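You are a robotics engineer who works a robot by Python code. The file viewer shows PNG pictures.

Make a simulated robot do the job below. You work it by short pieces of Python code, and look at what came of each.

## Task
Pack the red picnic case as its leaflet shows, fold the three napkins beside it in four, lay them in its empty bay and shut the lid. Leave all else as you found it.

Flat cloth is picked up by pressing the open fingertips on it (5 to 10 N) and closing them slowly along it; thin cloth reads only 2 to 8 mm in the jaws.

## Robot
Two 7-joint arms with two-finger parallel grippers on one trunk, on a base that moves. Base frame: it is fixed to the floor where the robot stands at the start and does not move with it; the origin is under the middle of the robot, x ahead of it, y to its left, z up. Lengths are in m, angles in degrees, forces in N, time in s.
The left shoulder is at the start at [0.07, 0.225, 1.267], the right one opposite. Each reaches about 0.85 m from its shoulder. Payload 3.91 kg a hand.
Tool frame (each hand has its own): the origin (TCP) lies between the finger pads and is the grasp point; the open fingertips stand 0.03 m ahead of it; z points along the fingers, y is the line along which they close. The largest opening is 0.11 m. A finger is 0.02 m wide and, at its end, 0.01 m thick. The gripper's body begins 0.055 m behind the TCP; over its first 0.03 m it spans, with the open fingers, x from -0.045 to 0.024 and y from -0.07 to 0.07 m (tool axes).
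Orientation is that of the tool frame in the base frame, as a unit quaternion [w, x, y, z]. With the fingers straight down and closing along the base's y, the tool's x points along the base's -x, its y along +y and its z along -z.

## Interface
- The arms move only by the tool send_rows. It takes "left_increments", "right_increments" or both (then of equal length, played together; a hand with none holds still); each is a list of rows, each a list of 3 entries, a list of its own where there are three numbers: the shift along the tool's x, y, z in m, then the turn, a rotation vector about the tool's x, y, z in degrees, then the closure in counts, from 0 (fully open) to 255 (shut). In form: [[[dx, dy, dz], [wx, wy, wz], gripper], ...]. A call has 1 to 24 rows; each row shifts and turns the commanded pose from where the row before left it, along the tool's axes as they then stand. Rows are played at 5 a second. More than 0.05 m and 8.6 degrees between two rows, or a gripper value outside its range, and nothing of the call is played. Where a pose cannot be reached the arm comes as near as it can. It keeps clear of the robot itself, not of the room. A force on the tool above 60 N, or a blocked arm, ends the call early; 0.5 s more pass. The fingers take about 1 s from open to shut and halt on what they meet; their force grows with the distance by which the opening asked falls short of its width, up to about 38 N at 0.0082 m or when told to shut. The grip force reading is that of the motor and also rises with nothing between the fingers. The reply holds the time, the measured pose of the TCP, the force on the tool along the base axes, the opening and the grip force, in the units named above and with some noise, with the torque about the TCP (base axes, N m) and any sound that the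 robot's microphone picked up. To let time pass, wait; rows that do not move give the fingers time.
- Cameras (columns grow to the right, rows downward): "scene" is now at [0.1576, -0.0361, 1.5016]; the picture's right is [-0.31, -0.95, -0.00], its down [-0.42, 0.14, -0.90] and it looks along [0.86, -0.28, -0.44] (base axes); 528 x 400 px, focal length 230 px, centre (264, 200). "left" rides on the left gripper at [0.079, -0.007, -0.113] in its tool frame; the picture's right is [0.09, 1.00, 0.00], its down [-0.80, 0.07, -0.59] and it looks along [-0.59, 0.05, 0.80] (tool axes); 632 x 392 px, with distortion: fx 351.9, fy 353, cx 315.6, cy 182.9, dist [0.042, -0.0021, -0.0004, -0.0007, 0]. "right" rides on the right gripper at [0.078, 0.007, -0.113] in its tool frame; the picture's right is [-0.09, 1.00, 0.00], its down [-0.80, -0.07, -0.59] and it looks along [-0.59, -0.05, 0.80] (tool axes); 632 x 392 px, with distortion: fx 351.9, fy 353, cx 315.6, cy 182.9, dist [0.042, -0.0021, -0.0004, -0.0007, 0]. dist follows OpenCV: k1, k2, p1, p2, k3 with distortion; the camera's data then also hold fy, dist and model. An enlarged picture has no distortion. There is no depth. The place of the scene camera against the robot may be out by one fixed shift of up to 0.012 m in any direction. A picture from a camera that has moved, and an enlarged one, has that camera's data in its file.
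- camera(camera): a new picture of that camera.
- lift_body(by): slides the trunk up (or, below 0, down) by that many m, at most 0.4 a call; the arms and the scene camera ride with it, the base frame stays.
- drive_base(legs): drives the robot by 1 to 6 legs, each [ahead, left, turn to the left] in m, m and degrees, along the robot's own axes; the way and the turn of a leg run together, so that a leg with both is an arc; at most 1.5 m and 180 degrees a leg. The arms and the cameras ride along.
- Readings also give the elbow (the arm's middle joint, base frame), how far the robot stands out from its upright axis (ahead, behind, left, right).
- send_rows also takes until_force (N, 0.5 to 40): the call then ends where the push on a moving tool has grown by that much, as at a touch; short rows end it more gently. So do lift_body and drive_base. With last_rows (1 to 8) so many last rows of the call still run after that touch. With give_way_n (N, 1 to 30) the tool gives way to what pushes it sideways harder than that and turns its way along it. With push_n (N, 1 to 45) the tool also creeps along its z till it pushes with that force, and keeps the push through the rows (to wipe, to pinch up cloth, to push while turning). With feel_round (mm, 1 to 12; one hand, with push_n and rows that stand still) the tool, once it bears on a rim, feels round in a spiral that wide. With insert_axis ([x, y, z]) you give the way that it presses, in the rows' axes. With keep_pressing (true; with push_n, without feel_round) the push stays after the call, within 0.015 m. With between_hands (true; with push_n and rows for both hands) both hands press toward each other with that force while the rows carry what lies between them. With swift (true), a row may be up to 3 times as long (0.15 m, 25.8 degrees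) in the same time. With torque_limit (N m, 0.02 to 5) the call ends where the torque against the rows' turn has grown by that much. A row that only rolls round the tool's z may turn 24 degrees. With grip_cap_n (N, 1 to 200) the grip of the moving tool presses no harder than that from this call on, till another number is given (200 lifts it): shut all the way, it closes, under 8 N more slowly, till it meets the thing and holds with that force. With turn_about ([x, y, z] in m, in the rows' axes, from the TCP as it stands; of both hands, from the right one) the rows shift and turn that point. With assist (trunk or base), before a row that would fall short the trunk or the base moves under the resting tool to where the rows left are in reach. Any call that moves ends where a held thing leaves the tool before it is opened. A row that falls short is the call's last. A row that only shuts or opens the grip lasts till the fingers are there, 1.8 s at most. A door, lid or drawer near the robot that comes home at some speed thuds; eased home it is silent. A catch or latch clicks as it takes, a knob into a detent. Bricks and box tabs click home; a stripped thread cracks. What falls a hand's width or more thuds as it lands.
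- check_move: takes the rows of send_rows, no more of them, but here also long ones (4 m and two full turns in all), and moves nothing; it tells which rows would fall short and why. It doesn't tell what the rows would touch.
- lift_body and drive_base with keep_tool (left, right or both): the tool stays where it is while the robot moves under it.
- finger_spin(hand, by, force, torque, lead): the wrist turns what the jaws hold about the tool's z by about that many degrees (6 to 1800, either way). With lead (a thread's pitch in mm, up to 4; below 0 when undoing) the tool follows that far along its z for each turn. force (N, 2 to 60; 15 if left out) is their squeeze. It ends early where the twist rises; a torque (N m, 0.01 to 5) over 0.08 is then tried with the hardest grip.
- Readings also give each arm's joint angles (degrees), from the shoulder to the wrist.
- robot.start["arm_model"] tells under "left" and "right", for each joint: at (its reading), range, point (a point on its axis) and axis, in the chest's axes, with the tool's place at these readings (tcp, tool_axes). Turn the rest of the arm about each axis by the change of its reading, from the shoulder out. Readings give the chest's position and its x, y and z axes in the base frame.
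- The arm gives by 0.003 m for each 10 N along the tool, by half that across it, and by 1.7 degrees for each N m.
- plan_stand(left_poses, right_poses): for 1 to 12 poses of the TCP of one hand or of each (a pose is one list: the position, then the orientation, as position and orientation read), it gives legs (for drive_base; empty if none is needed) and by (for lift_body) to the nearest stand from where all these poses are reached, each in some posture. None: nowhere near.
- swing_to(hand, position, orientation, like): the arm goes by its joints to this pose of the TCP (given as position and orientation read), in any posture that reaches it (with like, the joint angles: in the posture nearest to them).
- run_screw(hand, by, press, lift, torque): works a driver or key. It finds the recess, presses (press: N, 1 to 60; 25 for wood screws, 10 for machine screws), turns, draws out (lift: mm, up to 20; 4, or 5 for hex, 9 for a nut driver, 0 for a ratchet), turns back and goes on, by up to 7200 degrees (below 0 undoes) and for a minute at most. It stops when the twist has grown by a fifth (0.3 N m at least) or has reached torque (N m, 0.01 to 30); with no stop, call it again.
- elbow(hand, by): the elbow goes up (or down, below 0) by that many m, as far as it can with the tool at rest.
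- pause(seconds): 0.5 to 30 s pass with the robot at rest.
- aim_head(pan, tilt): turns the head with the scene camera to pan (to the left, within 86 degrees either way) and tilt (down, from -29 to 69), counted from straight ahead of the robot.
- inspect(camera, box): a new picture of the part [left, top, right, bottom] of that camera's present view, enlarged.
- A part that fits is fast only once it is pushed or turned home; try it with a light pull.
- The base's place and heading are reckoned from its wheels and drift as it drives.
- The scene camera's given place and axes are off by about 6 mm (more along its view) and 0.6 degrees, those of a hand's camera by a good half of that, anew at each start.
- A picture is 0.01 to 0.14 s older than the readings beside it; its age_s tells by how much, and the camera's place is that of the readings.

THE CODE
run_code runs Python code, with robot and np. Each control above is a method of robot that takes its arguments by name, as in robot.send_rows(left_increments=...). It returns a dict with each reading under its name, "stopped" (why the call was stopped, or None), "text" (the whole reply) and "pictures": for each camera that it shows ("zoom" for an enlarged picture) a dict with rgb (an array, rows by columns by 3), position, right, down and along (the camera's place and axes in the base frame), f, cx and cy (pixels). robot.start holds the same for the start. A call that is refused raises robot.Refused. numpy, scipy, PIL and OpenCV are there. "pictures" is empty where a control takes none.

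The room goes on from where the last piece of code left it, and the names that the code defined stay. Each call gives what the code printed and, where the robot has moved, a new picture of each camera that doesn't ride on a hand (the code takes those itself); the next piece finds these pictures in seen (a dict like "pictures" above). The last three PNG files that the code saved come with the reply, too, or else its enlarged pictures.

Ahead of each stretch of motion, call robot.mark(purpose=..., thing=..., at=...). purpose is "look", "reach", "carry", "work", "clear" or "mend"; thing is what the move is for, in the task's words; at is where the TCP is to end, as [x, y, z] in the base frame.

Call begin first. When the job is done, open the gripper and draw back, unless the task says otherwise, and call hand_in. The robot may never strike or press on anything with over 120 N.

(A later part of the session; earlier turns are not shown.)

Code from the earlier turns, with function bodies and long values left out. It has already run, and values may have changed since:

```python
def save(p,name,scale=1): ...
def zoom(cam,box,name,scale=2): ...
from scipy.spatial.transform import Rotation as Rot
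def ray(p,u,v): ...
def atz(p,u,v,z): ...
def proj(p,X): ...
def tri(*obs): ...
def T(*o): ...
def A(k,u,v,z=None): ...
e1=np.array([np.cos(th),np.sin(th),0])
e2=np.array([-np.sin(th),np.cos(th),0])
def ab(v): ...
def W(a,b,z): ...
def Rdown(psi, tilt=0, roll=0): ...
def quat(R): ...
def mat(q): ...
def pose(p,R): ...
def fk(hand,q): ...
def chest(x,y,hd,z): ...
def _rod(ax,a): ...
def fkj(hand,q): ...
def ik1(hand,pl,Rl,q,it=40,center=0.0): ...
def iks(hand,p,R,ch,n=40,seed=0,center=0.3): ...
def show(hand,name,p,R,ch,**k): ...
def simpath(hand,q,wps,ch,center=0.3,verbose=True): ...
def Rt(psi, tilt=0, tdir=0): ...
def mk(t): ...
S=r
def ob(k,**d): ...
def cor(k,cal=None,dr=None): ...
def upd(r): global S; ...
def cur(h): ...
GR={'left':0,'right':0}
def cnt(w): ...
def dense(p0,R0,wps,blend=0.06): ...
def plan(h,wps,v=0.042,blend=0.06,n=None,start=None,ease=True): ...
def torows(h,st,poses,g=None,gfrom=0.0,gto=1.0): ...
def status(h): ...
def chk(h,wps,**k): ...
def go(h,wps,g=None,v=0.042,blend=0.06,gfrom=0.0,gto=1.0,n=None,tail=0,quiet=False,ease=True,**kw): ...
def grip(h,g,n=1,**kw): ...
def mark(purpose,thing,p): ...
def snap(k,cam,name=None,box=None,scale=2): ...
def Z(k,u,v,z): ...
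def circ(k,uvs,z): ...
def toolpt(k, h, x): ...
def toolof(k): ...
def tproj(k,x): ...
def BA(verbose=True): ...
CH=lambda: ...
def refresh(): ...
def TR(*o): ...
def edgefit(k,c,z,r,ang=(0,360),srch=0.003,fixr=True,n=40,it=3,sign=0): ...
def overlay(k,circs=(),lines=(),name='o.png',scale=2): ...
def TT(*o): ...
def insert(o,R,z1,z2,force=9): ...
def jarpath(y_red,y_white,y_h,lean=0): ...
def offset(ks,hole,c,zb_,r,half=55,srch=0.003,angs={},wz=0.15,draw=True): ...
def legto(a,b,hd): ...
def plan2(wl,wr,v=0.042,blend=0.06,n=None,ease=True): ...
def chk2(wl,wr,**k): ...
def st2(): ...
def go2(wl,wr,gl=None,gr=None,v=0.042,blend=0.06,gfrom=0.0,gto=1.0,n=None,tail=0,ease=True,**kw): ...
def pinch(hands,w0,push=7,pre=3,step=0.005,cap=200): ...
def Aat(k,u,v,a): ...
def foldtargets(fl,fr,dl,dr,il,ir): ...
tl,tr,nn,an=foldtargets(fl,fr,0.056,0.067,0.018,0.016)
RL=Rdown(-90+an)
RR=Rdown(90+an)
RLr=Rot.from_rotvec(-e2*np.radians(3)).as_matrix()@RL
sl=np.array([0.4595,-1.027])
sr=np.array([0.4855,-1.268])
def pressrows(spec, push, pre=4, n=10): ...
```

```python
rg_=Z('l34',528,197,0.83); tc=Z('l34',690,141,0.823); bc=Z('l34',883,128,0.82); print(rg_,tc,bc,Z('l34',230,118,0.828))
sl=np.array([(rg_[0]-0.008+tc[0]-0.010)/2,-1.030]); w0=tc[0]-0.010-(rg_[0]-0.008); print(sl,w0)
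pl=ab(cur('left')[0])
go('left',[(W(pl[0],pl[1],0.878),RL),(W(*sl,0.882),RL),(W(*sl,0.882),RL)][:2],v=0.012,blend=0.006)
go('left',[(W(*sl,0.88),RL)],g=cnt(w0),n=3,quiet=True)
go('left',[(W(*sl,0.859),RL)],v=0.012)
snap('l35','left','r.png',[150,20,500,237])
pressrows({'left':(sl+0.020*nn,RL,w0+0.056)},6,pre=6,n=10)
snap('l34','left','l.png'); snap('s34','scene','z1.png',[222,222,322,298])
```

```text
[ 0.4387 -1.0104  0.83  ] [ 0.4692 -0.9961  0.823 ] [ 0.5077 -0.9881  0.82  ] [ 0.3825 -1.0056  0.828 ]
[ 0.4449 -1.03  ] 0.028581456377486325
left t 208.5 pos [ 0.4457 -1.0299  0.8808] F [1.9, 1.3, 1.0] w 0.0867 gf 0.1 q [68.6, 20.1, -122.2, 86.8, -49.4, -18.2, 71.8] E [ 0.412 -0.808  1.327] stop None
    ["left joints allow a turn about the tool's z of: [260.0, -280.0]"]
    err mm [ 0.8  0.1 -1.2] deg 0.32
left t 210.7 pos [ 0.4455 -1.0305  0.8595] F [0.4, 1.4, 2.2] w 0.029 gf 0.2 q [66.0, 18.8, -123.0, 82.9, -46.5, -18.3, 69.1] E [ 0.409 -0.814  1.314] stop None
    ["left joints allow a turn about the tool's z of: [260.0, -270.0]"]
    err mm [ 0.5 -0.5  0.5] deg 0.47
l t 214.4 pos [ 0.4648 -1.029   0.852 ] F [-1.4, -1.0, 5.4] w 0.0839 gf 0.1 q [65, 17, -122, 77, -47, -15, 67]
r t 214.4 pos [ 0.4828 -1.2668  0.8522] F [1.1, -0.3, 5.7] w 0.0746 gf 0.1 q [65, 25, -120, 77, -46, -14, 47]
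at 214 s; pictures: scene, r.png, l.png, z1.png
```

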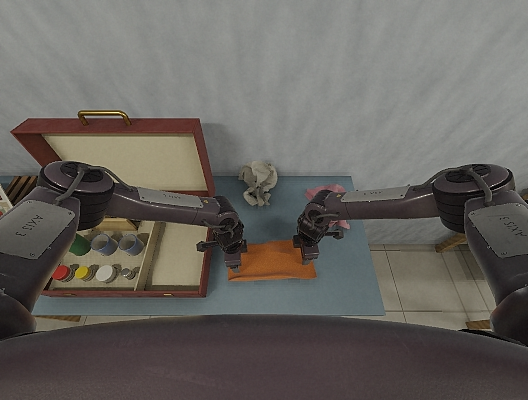

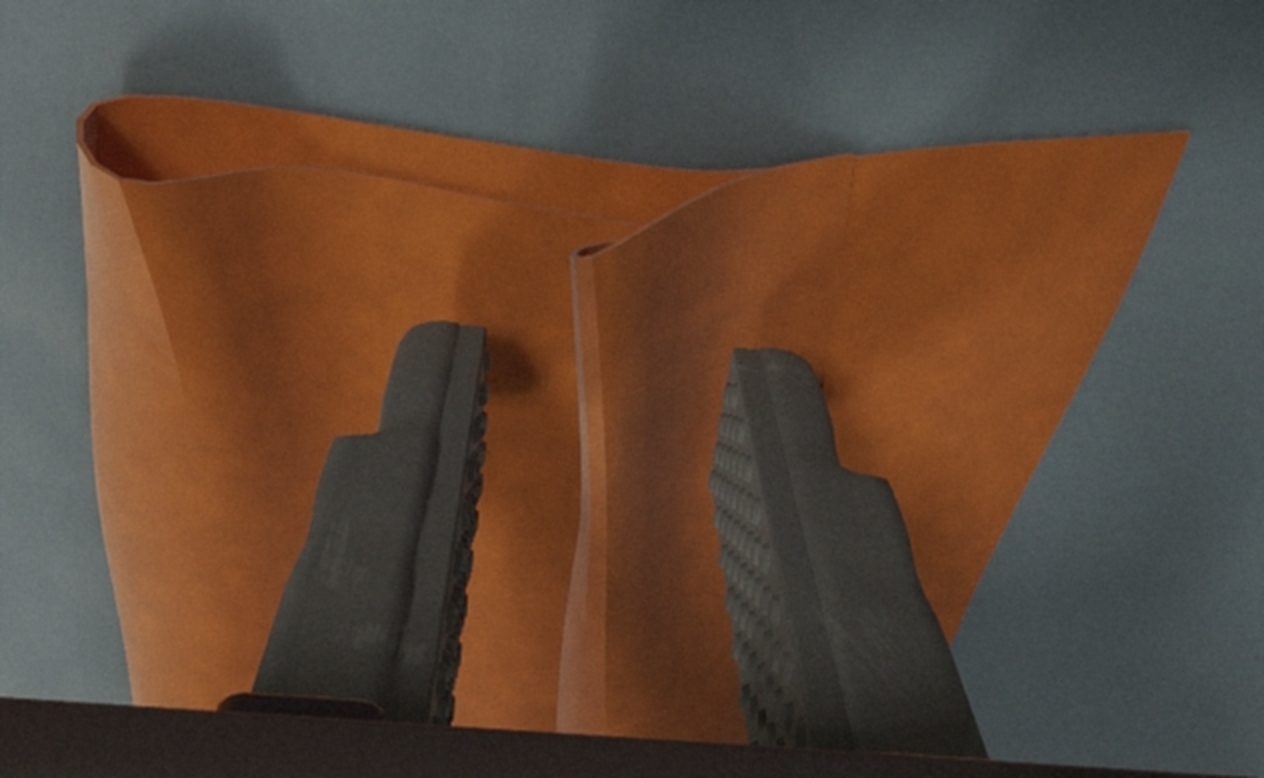

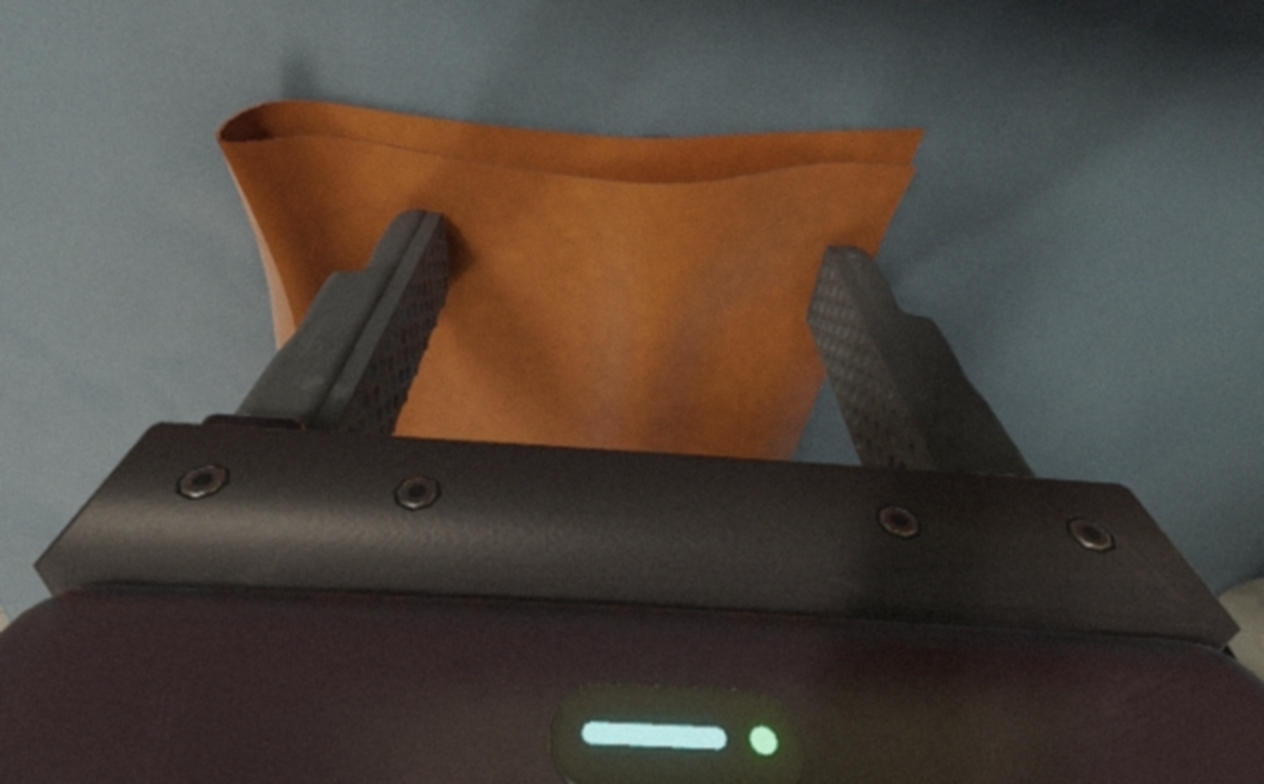

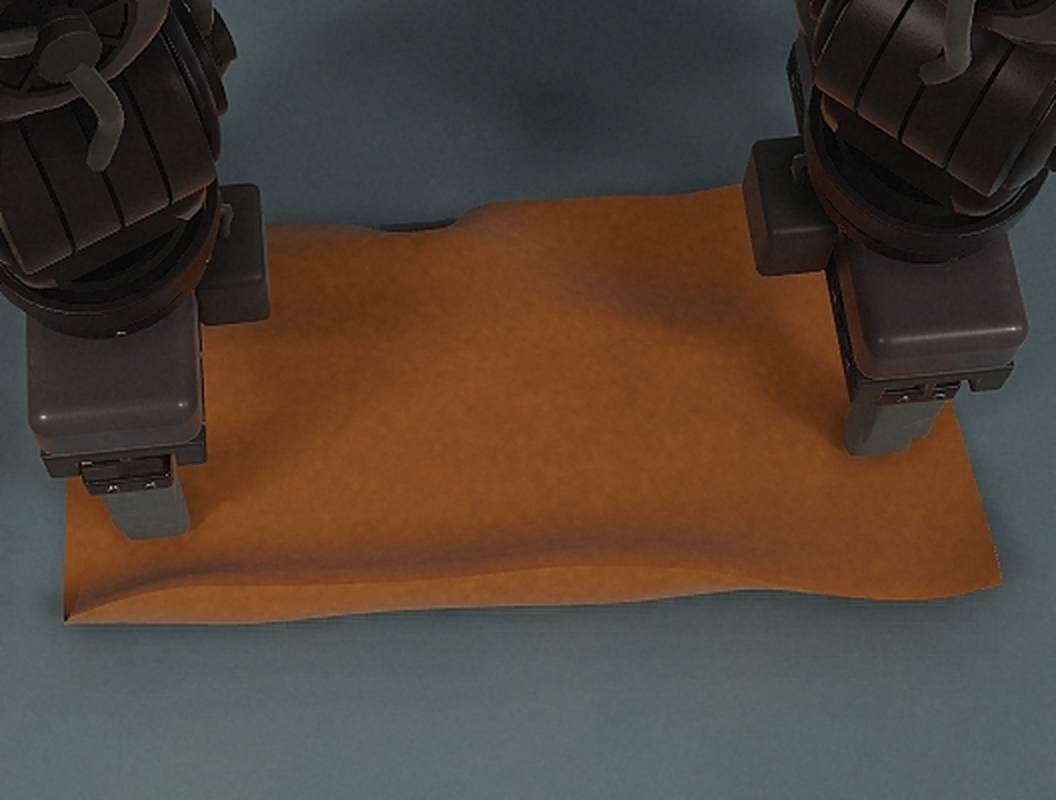

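```python
Lb,Lt,Lc=Z('l34',924,127,0.82),Z('l34',915,166,0.823),Z('l34',218,131,0.826)
Rb_,Rt_,Rcr=Z('r34',400,178,0.82),Z('r34',391,216,0.823),Z('r34',1123,142,0.822)
print(Lb,Lt,Lc,Rb_,Rt_,Rcr,sep='\n'); print(Z('s34',540,607,0.824),Z('s34',530,201,0.825),Z('s34',400,229,0.82))
mo=(Lb+Lt+Rb_+Rt_)[:2]/4; mc=(Lc+Rcr)[:2]/2; d=mo-mc; wd=np.linalg.norm(d); d/=wd; an2=np.degrees(np.arctan2(d[1],d[0])); print(mo,mc,wd,an2)
for tl_ in (6,9):
    RF=Rdown(an2-180,tl_); RN=Rdown(an2,tl_)
    pf=mo-0.017*d; pn=mc+0.017*d
    pl,pr=ab(cur('left')[0]),ab(cur('right')[0])
    wl=[(W(pl[0],pl[1],0.90),RL,0.02),(W(pf[0]+0.01,pf[1]+0.05,0.91),Rdown(an2-165,tl_),0.03),(W(*pf,0.885),RF)]
    wr=[(W(pr[0],pr[1],0.90),RR,0.02),(W(pn[0]-0.01,pn[1]-0.05,0.91),Rdown(an2+15,tl_),0.03),(W(*pn,0.885),RN)]
    chk2(wl+[(W(*pf,0.85),RF)],wr+[(W(*pn,0.85),RN)])
```

```text
[ 0.5162 -0.9884  0.82  ]
[ 0.5164 -0.9953  0.823 ]
[ 0.3795 -1.0116  0.826 ]
[ 0.5324 -1.2914  0.82  ]
[ 0.5351 -1.284   0.823 ]
[ 0.3808 -1.2978  0.822 ]
[ 0.3869 -1.1572  0.824 ] [ 0.5233 -1.1592  0.825 ] [ 0.5159 -1.1139  0.82  ]
[ 0.525  -1.1398] [ 0.3802 -1.1547] 0.14563891709039978 5.880883507412286
check: 16 every row is in reach
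check: 16 every row is in reach
at 214 s; pictures: scene
```

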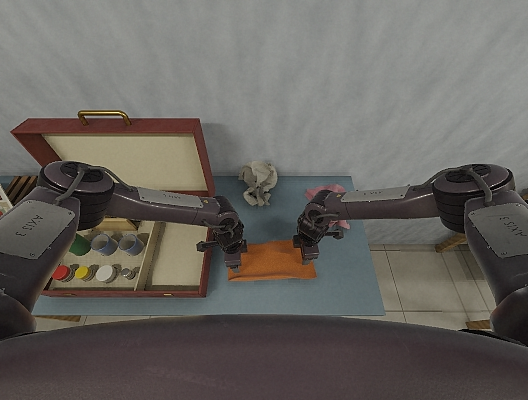

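```python
from scipy.spatial import cKDTree
def _box(x,y,z,n=5): 
    g=np.stack(np.meshgrid(np.linspace(*x,n),np.linspace(*y,2*n),np.linspace(*z,n)),-1).reshape(-1,3); return g
def handpts(w=0.075):
    t=np.linspace(0,2*np.pi,20); cyl=np.array([[0.042*np.cos(a),0.042*np.sin(a),z] for a in t for z in np.linspace(-0.10,-0.15,4)])
    return np.vstack([_box((-.024,.024),(-.062,.062),(-.10,-.053)),_box((-.045,-.02),(-.016,.016),(-.092,-.059),3),_box((.068,.105),(-.025,.025),(-.165,-.11),3),cyl,
        _box((-.01,.01),(w/2,w/2+.018),(-.055,.03),4),_box((-.01,.01),(-w/2-.018,-w/2),(-.055,.03),4)])
def armspheres(h,q,ch):
    c,Rc=ch; e,Rt_,pj,J=fkj(h,q); pj=pj@Rc.T+c; ax=(J[3:].T/0.3)@Rc.T; sp=[]
    for s in np.linspace(0,1,8): sp.append((pj[3]+s*(pj[4]-pj[3]),0.048)); 
    for s in np.linspace(0.3,1,5): sp.append((pj[1]+s*(pj[3]-pj[1]),0.06))
    for k in (4,5):
        for s in (-0.025,0,0.025): sp.append((pj[k]+s*ax[k],0.046))
    return sp
def clear2(wl,wr,w=0.075,**k):
    pl=plan2(wl,wr,**k); ch=CH(); c,Rc=ch; q={h:np.array(S[h+'_joint angles']) for h in ('left','right')}; N=len(list(pl.values())[0][1]); HP=handpts(w); out=[]
    for i in range(N):
        Pp={};Sp={}
        for h in q:
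            p,R=pl[h][1][i] if h in pl else cur(h)
            qn,_=ik1(h,Rc.T@(p-c),Rc.T@R,q[h],it=14,center=0.02)
            if qn is not None: q[h]=qn
            Pp[h]=HP@R.T+p; Sp[h]=armspheres(h,q[h],ch)
        d1=cKDTree(Pp['left']).query(Pp['right'])[0].min()
        d2=min(np.linalg.norm(a-b)-ra-rb for a,ra in Sp['left'] for b,rb in Sp['right'])
        d3=min(min(np.linalg.norm(Pp[h]-a,axis=1).min()-ra for a,ra in Sp[o]) for h,o in (('left','right'),('right','left')))
        out.append((d1,d2,d3))
    out=np.array(out); print('clearance hand-hand, arm-arm, hand-arm:',out.min(0),'at',out.argmin(0),'of',N,{h:np.round(q[h]).astype(int).tolist() for h in q}); return out.min()
tl_=11; RF=Rdown(an2-180,tl_); RN=Rdown(an2,tl_)
pf=mo-0.022*d; pn=mc+0.027*d; print(pf,pn)
wl=[(W(pl[0],pl[1],0.90),RL,0.02),(W(pf[0]+0.02,pf[1]+0.06,0.91),Rdown(an2-160,tl_),0.03),(W(*pf,0.885),RF)]
wr=[(W(pr[0],pr[1],0.90),RR,0.02),(W(pn[0]-0.02,pn[1]-0.06,0.91),Rdown(an2+20,tl_),0.03),(W(*pn,0.885),RN)]
chk2(wl+[(W(*pf,0.85),RF)],wr+[(W(*pn,0.85),RN)]); clear2(wl+[(W(*pf,0.85),RF)],wr+[(W(*pn,0.85),RN)])
```

```text
[ 0.5031 -1.142 ] [ 0.407  -1.1519]
check: 16 every row is in reach
clearance hand-hand, arm-arm, hand-arm: [0.0308 0.0265 0.0605] at [15 14 15] of 16 {'left': [62, -13, -130, 35, -53, 17, -23], 'right': [37, 23, -92, 85, -43, -51, 123]}
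at 214 s; pictures: scene
```

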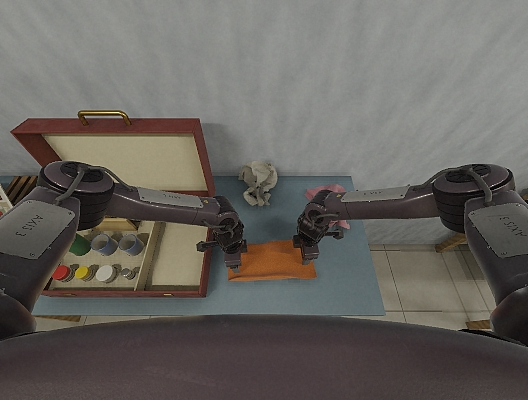

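```python
mark('reach','orange napkin, middle line',W(*pn,0.853))
go2(wl,wr,cnt(0.076),cnt(0.076),v=0.04,gfrom=0.25,gto=0.8)
snap('l36','left','l.png'); snap('r36','right','r.png'); snap('s36','scene','z1.png',[210,210,330,301])
```

```text
l t 218.7 pos [ 0.5034 -1.1404  0.8827] F [1.1, 0.1, 0.9] w 0.0771 gf 0.1 q [68, -8, -126, 50, -55, 13, -19]
r t 218.7 pos [ 0.4056 -1.1525  0.8826] F [1.4, -1.4, 0.8] w 0.075 gf 0.1 q [45, 24, -97, 92, -52, -50, 136]
at 219 s; pictures: scene, l.png, r.png, z1.png
```

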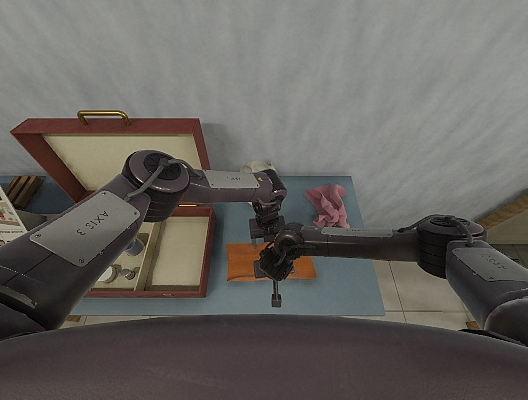

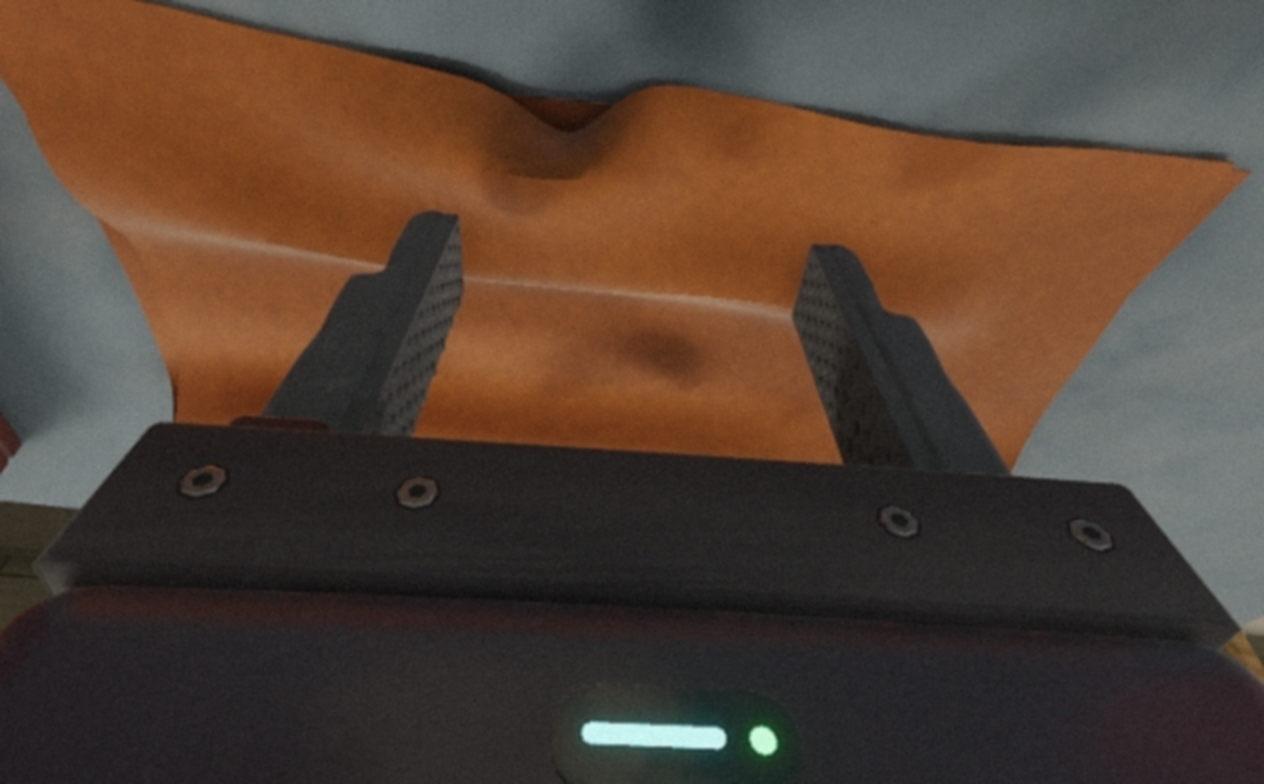

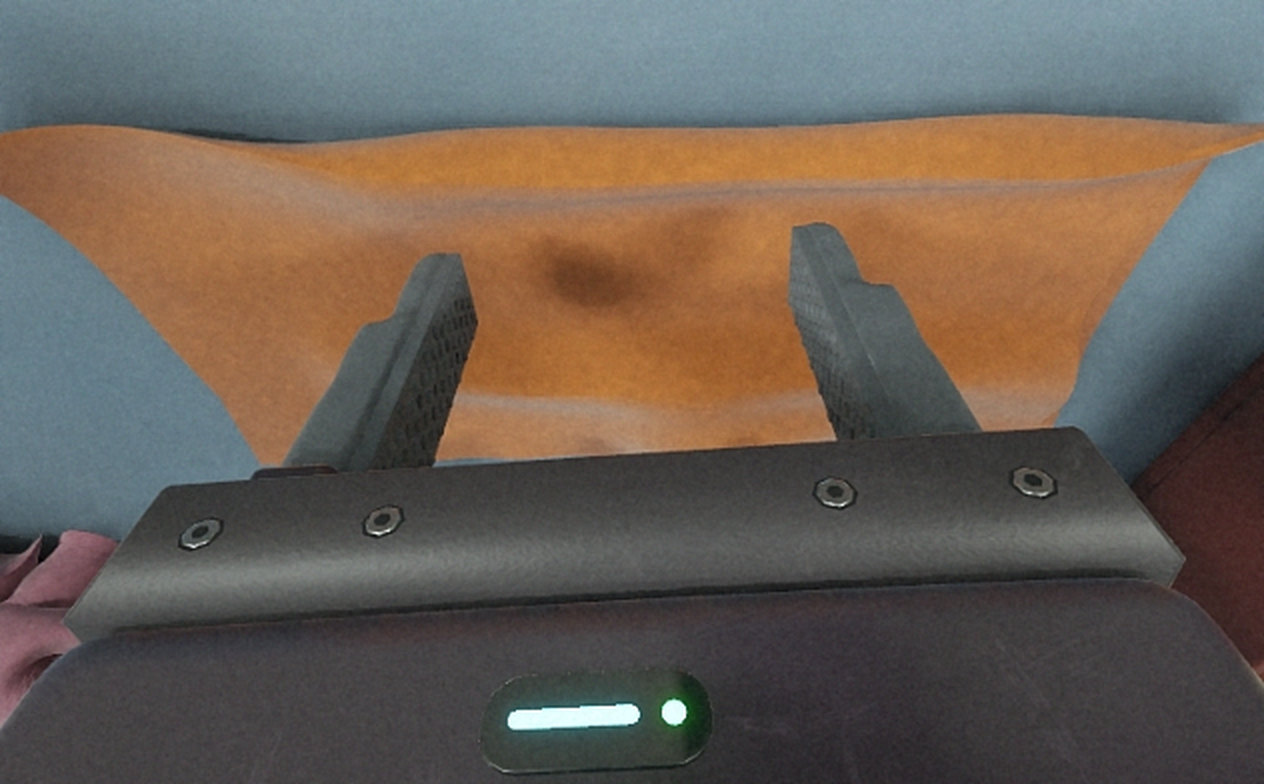

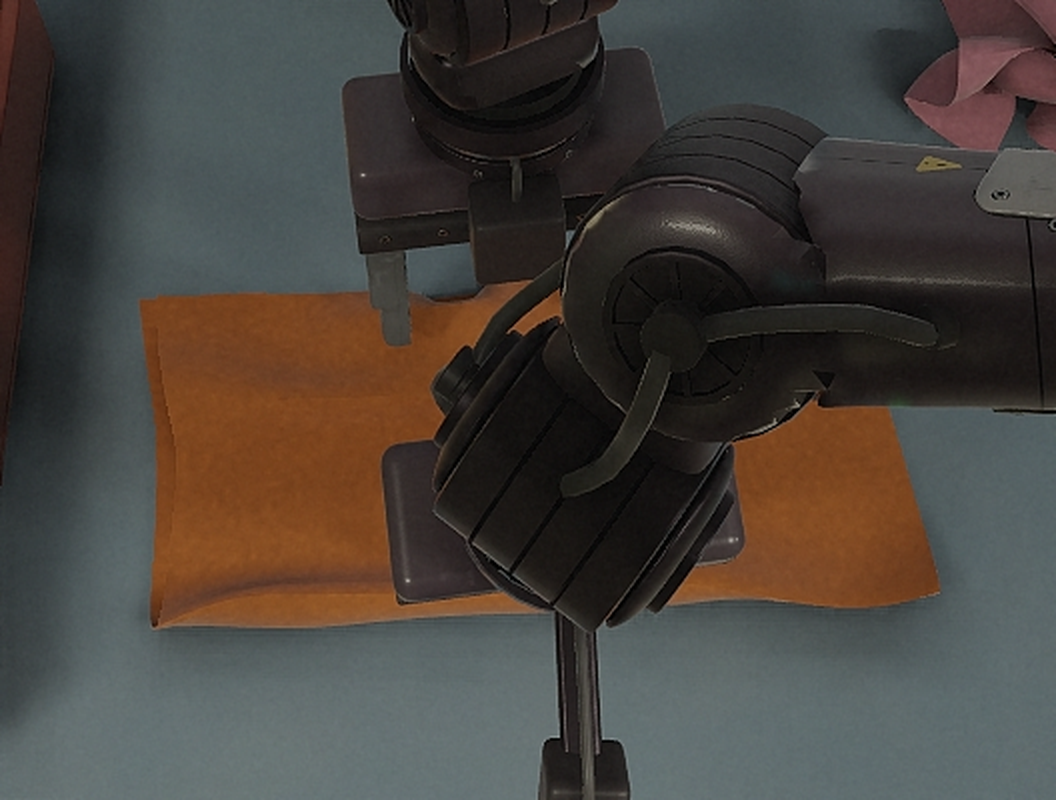

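```python
print(Z('l36',565,101,0.82),Z('l36',680,85,0.823),Z('l36',440,68,0.823),Z('r36',630,128,0.824),Z('r36',630,187,0.835))
pf=mo-0.024*d
go2([(W(*pf,0.859),RF)],[(W(*pn,0.860),RN)],v=0.012)
mark('work','orange napkin, second fold',W(*pn,1.02))
pinch(['left','right'],0.076,pre=6,push=8)
snap('l37','left','l.png'); snap('r37','right','r.png'); snap('s37','scene','z1.png',[210,210,330,301])
```

```text
[ 0.5158 -1.12    0.82  ] [ 0.5265 -1.145   0.823 ] [ 0.5191 -1.0919  0.823 ] [ 0.389  -1.1517  0.824 ] [ 0.3982 -1.1517  0.835 ]
l t 219.6 pos [ 0.5021 -1.1416  0.859 ] F [0.2, 0.1, 2.3] w 0.0771 gf 0.1 q [64, -9, -125, 42, -55, 12, -23]
r t 219.6 pos [ 0.4076 -1.1518  0.8606] F [1.2, 0.0, 1.3] w 0.075 gf 0.1 q [44, 22, -100, 88, -46, -49, 132]
l t 229.8 pos [ 0.4995 -1.1433  0.8536] F [-1.2, -1.0, 9.2] w 0.0038 gf 13.6 q [62, -11, -125, 40, -55, 13, -24]
r t 229.8 pos [ 0.4101 -1.1522  0.8529] F [1.6, 0.8, 8.9] w 0.003 gf 7.4 q [43, 22, -100, 86, -44, -48, 130]
at 230 s; pictures: scene, l.png, r.png, z1.png
```

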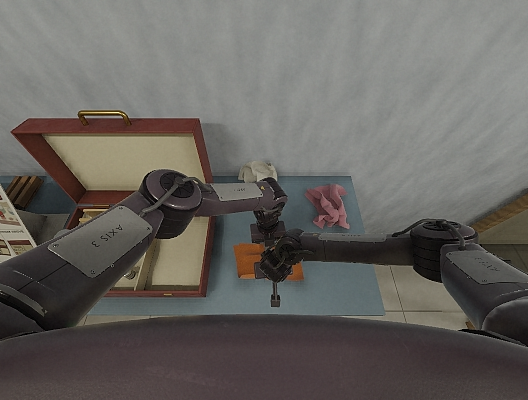

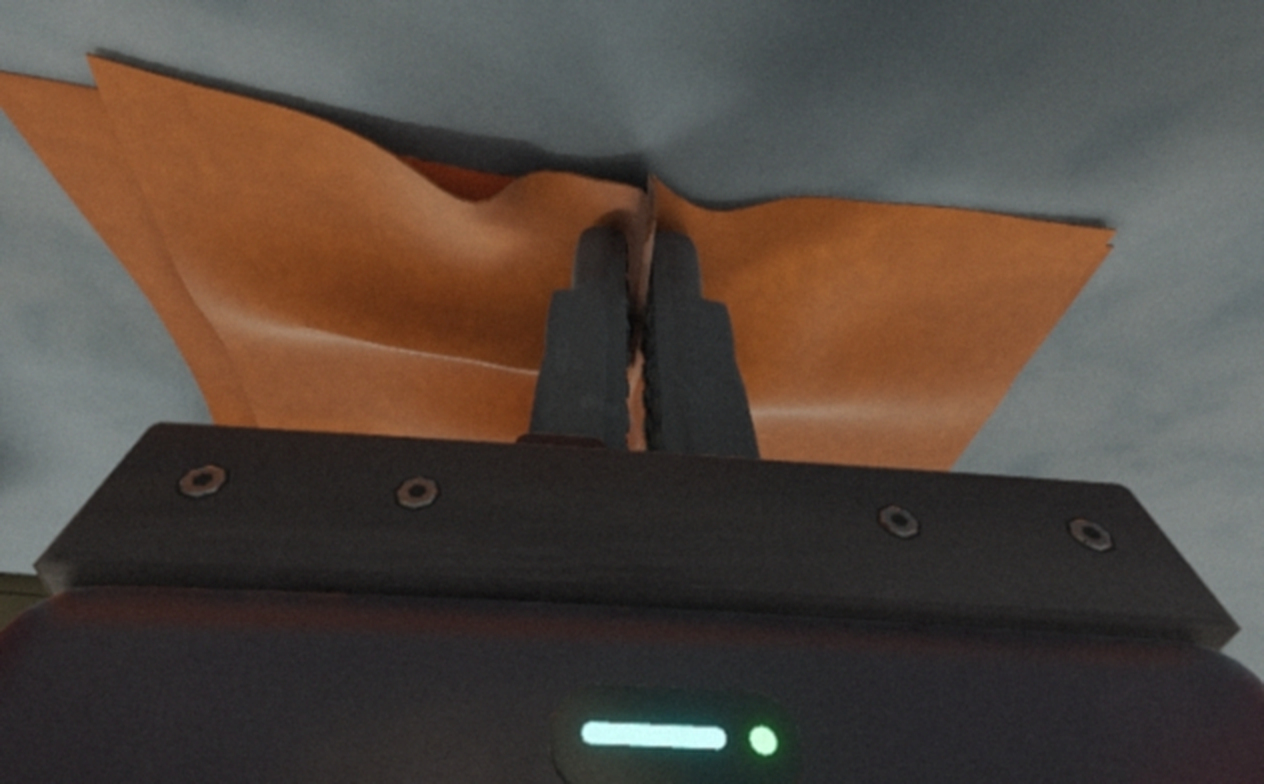

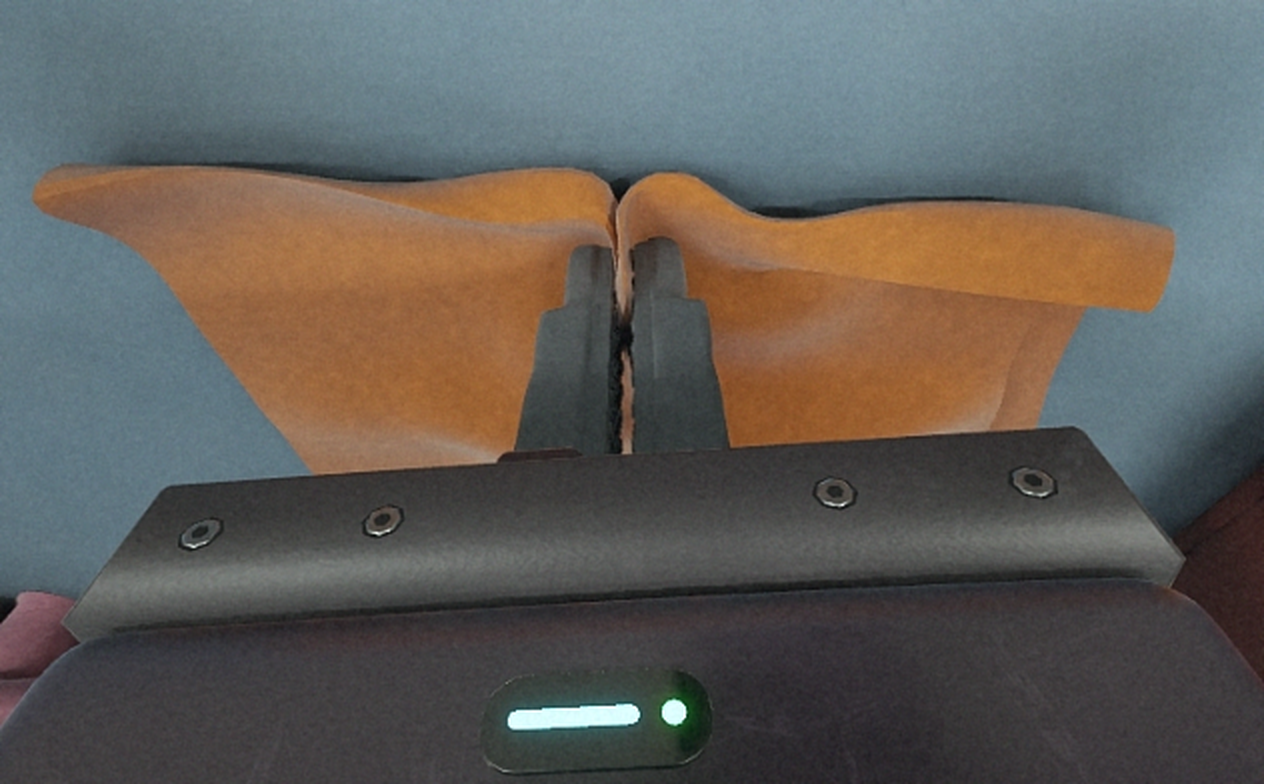

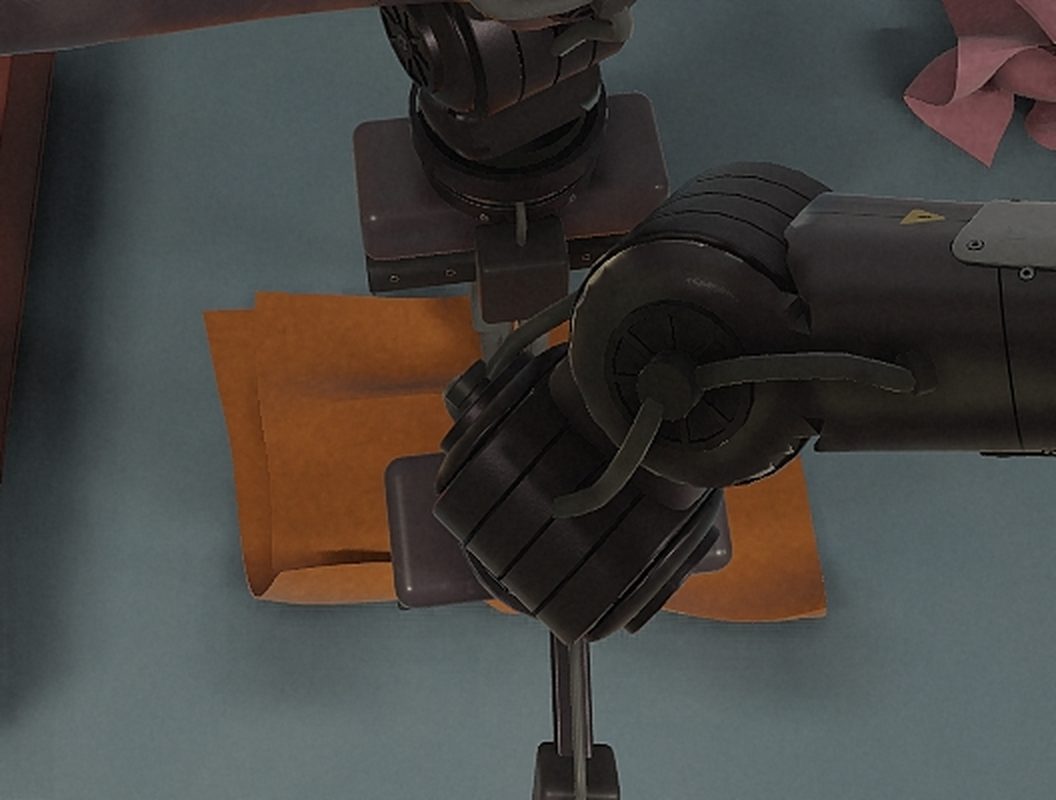

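```python
upd(robot.send_rows(left_increments=[[[0,0,0],[0,0,0],255]]*2,right_increments=[[[0,0,0],[0,0,0],255]]*2)); st2()
pl,pr=ab(cur('left')[0]),ab(cur('right')[0])
go2([(W(pl[0]+0.001,pl[1],0.90),RF)],[(W(pr[0]-0.001,pr[1],0.90),RN)],v=0.014)
snap('l38','left','l.png'); snap('r38','right','r.png'); snap('s38','scene','z1.png',[210,210,330,301])
```

```text
l t 230.3 pos [ 0.4995 -1.1433  0.8536] F [-1.3, -1.0, 9.1] w 0.0038 gf 13.9 q [62, -11, -125, 40, -55, 13, -24]
r t 230.3 pos [ 0.4101 -1.1522  0.8529] F [1.6, 0.8, 8.8] w 0.003 gf 7.4 q [43, 22, -100, 86, -44, -48, 130]
l t 231.7 pos [ 0.5001 -1.1421  0.8981] F [-1.0, -1.3, -0.1] w 0.0035 gf 13.2 q [69, -5, -120, 54, -59, 9, -20]
r t 231.7 pos [ 0.4091 -1.1523  0.8971] F [3.8, 0.7, 0.1] w 0.0029 gf 6.6 q [43, 24, -93, 94, -56, -52, 137]
at 232 s; pictures: scene, l.png, r.png, z1.png
```

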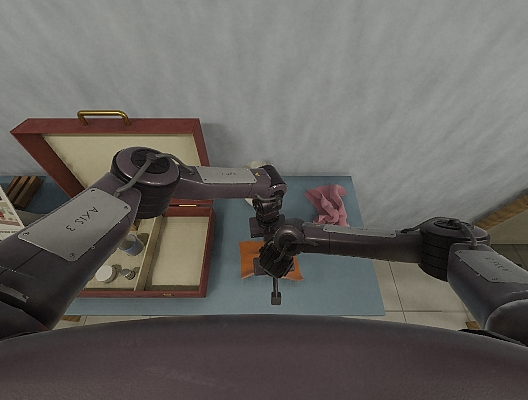

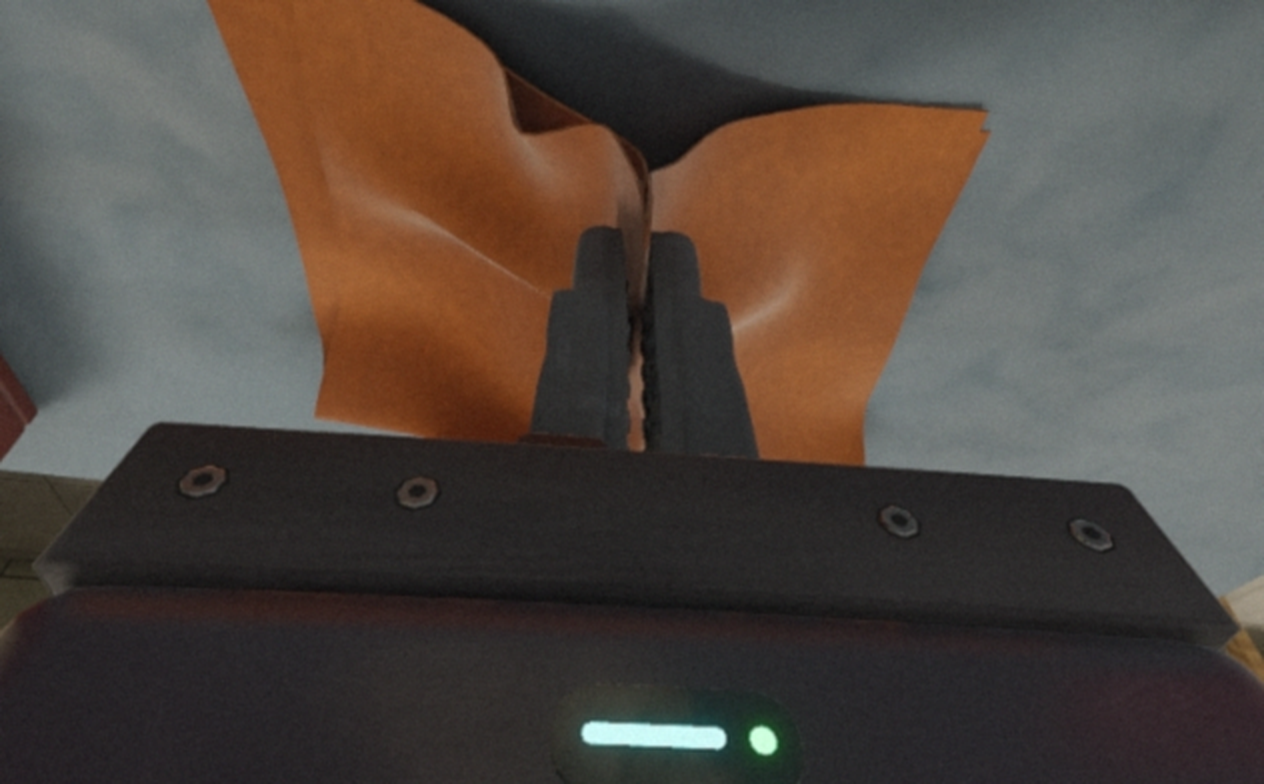

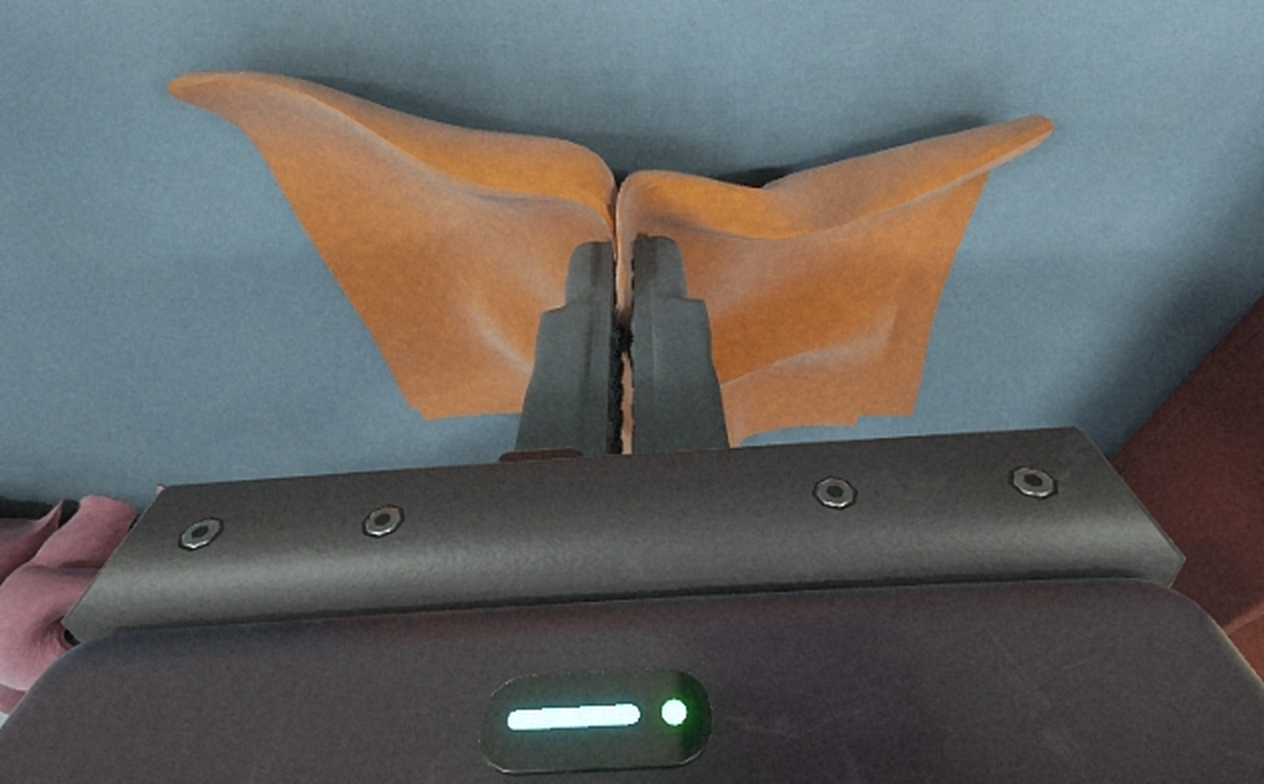

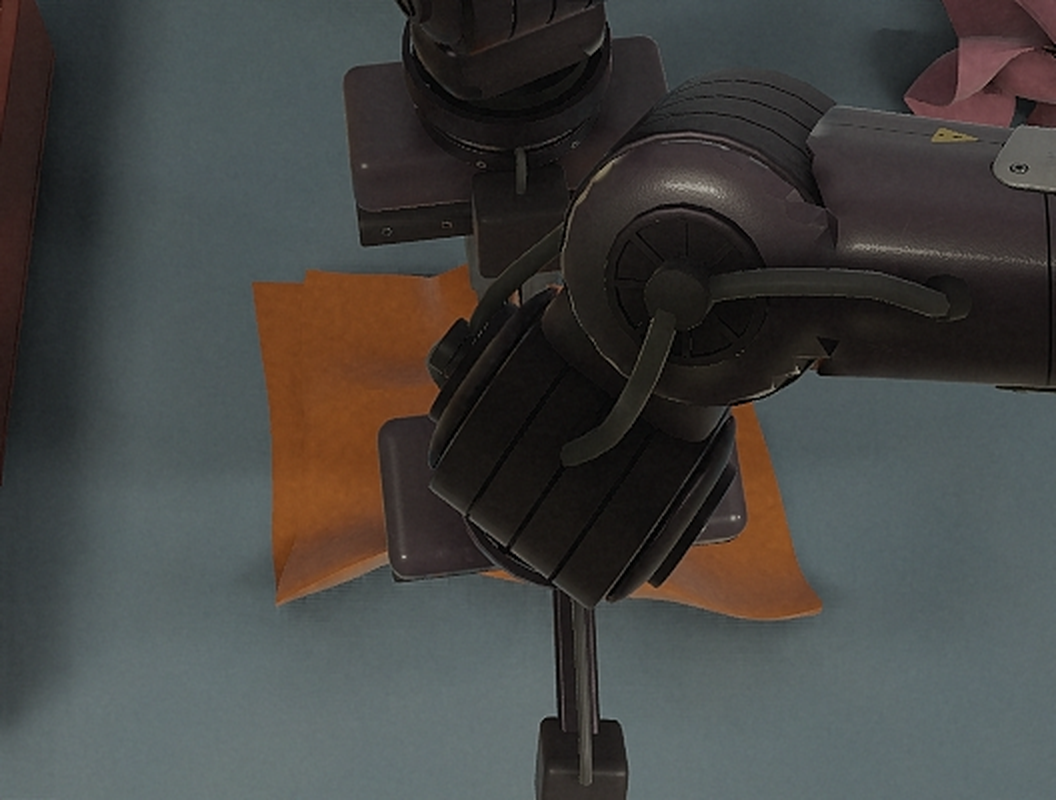

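```python
pl,pr=ab(cur('left')[0]),ab(cur('right')[0]); cen=(pl+pr)[:2]/2; hs=np.linalg.norm((pl-pr)[:2])/2+0.0005
def pair(c,z,angL,hs=hs,tilt=11,roll=0):
    # angL: direction from the middle to the left hand, in the table frame
    dd=np.array([np.cos(np.radians(angL)),np.sin(np.radians(angL))]); Q=Rot.from_rotvec((dd[0]*e1+dd[1]*e2)*np.radians(roll)).as_matrix()
    return (W(*(np.array(c)+hs*dd),z),Q@Rdown(angL-180,tilt)),(W(*(np.array(c)-hs*dd),z),Q@Rdown(angL,tilt))
def pairs(L,**k):
    ps=[pair(*x,**k) for x in L]; return [p[0] for p in ps],[p[1] for p in ps]
wl,wr=pairs([(cen,1.0,an2),(cen,1.03,an2+21),(cen+[0.005,0.01],1.055,an2+42),(cen+[0.01,0.02],1.07,an2+63),(cen+[0.015,0.03],1.075,90)])
ok=chk2(wl,wr,v=0.03); c_=clear2(wl,wr,w=0.004,v=0.03)
if ok and c_>0.008:
    go2(wl,wr,v=0.03)
    snap('l39','left','l.png'); snap('r39','right','r.png'); snap('s39','scene','z1.png',[190,170,350,291])
```

```text
check: 21 every row is in reach
clearance hand-hand, arm-arm, hand-arm: [0.0252 0.0043 0.0467] at [17  3  2] of 21 {'left': [79, 33, -99, 109, -68, -10, 74], 'right': [76, 32, -94, 108, -72, -12, 71]}
at 232 s; pictures: scene
```

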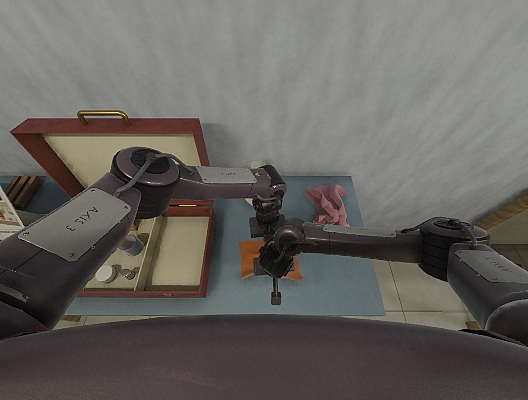

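```python
TI=14; hs=0.0475
wl,wr=pairs([(cen,0.975,an2+3),(cen,1.02,an2+22),(cen+[0.005,0.01],1.05,an2+43),(cen+[0.01,0.02],1.07,an2+64),(cen+[0.015,0.03],1.075,90)],tilt=TI,hs=hs)
ok=chk2(wl,wr,v=0.03); c_=clear2(wl,wr,w=0.004,v=0.03)
if ok and c_>0.012:
    go2(wl,wr,v=0.03)
    snap('l39','left','l.png'); snap('r39','right','r.png'); snap('s39','scene','z1.png',[190,170,350,291])
```

```text
check: 20 every row is in reach
clearance hand-hand, arm-arm, hand-arm: [0.0276 0.0219 0.0592] at [0 0 0] of 20 {'left': [77, 36, -96, 110, -67, -11, 71], 'right': [71, 35, -89, 108, -72, -13, 68]}
l t 236.8 pos [ 0.47   -1.0705  1.0746] F [0.3, 1.7, 1.1] w 0.0036 gf 13.0 q [74, 36, -93, 110, -69, -12, 71]
r t 236.8 pos [ 0.4702 -1.1629  1.0747] F [1.2, 0.0, 0.9] w 0.0029 gf 7.0 q [71, 35, -89, 108, -72, -13, 68]
at 237 s; pictures: scene, l.png, r.png, z1.png
```

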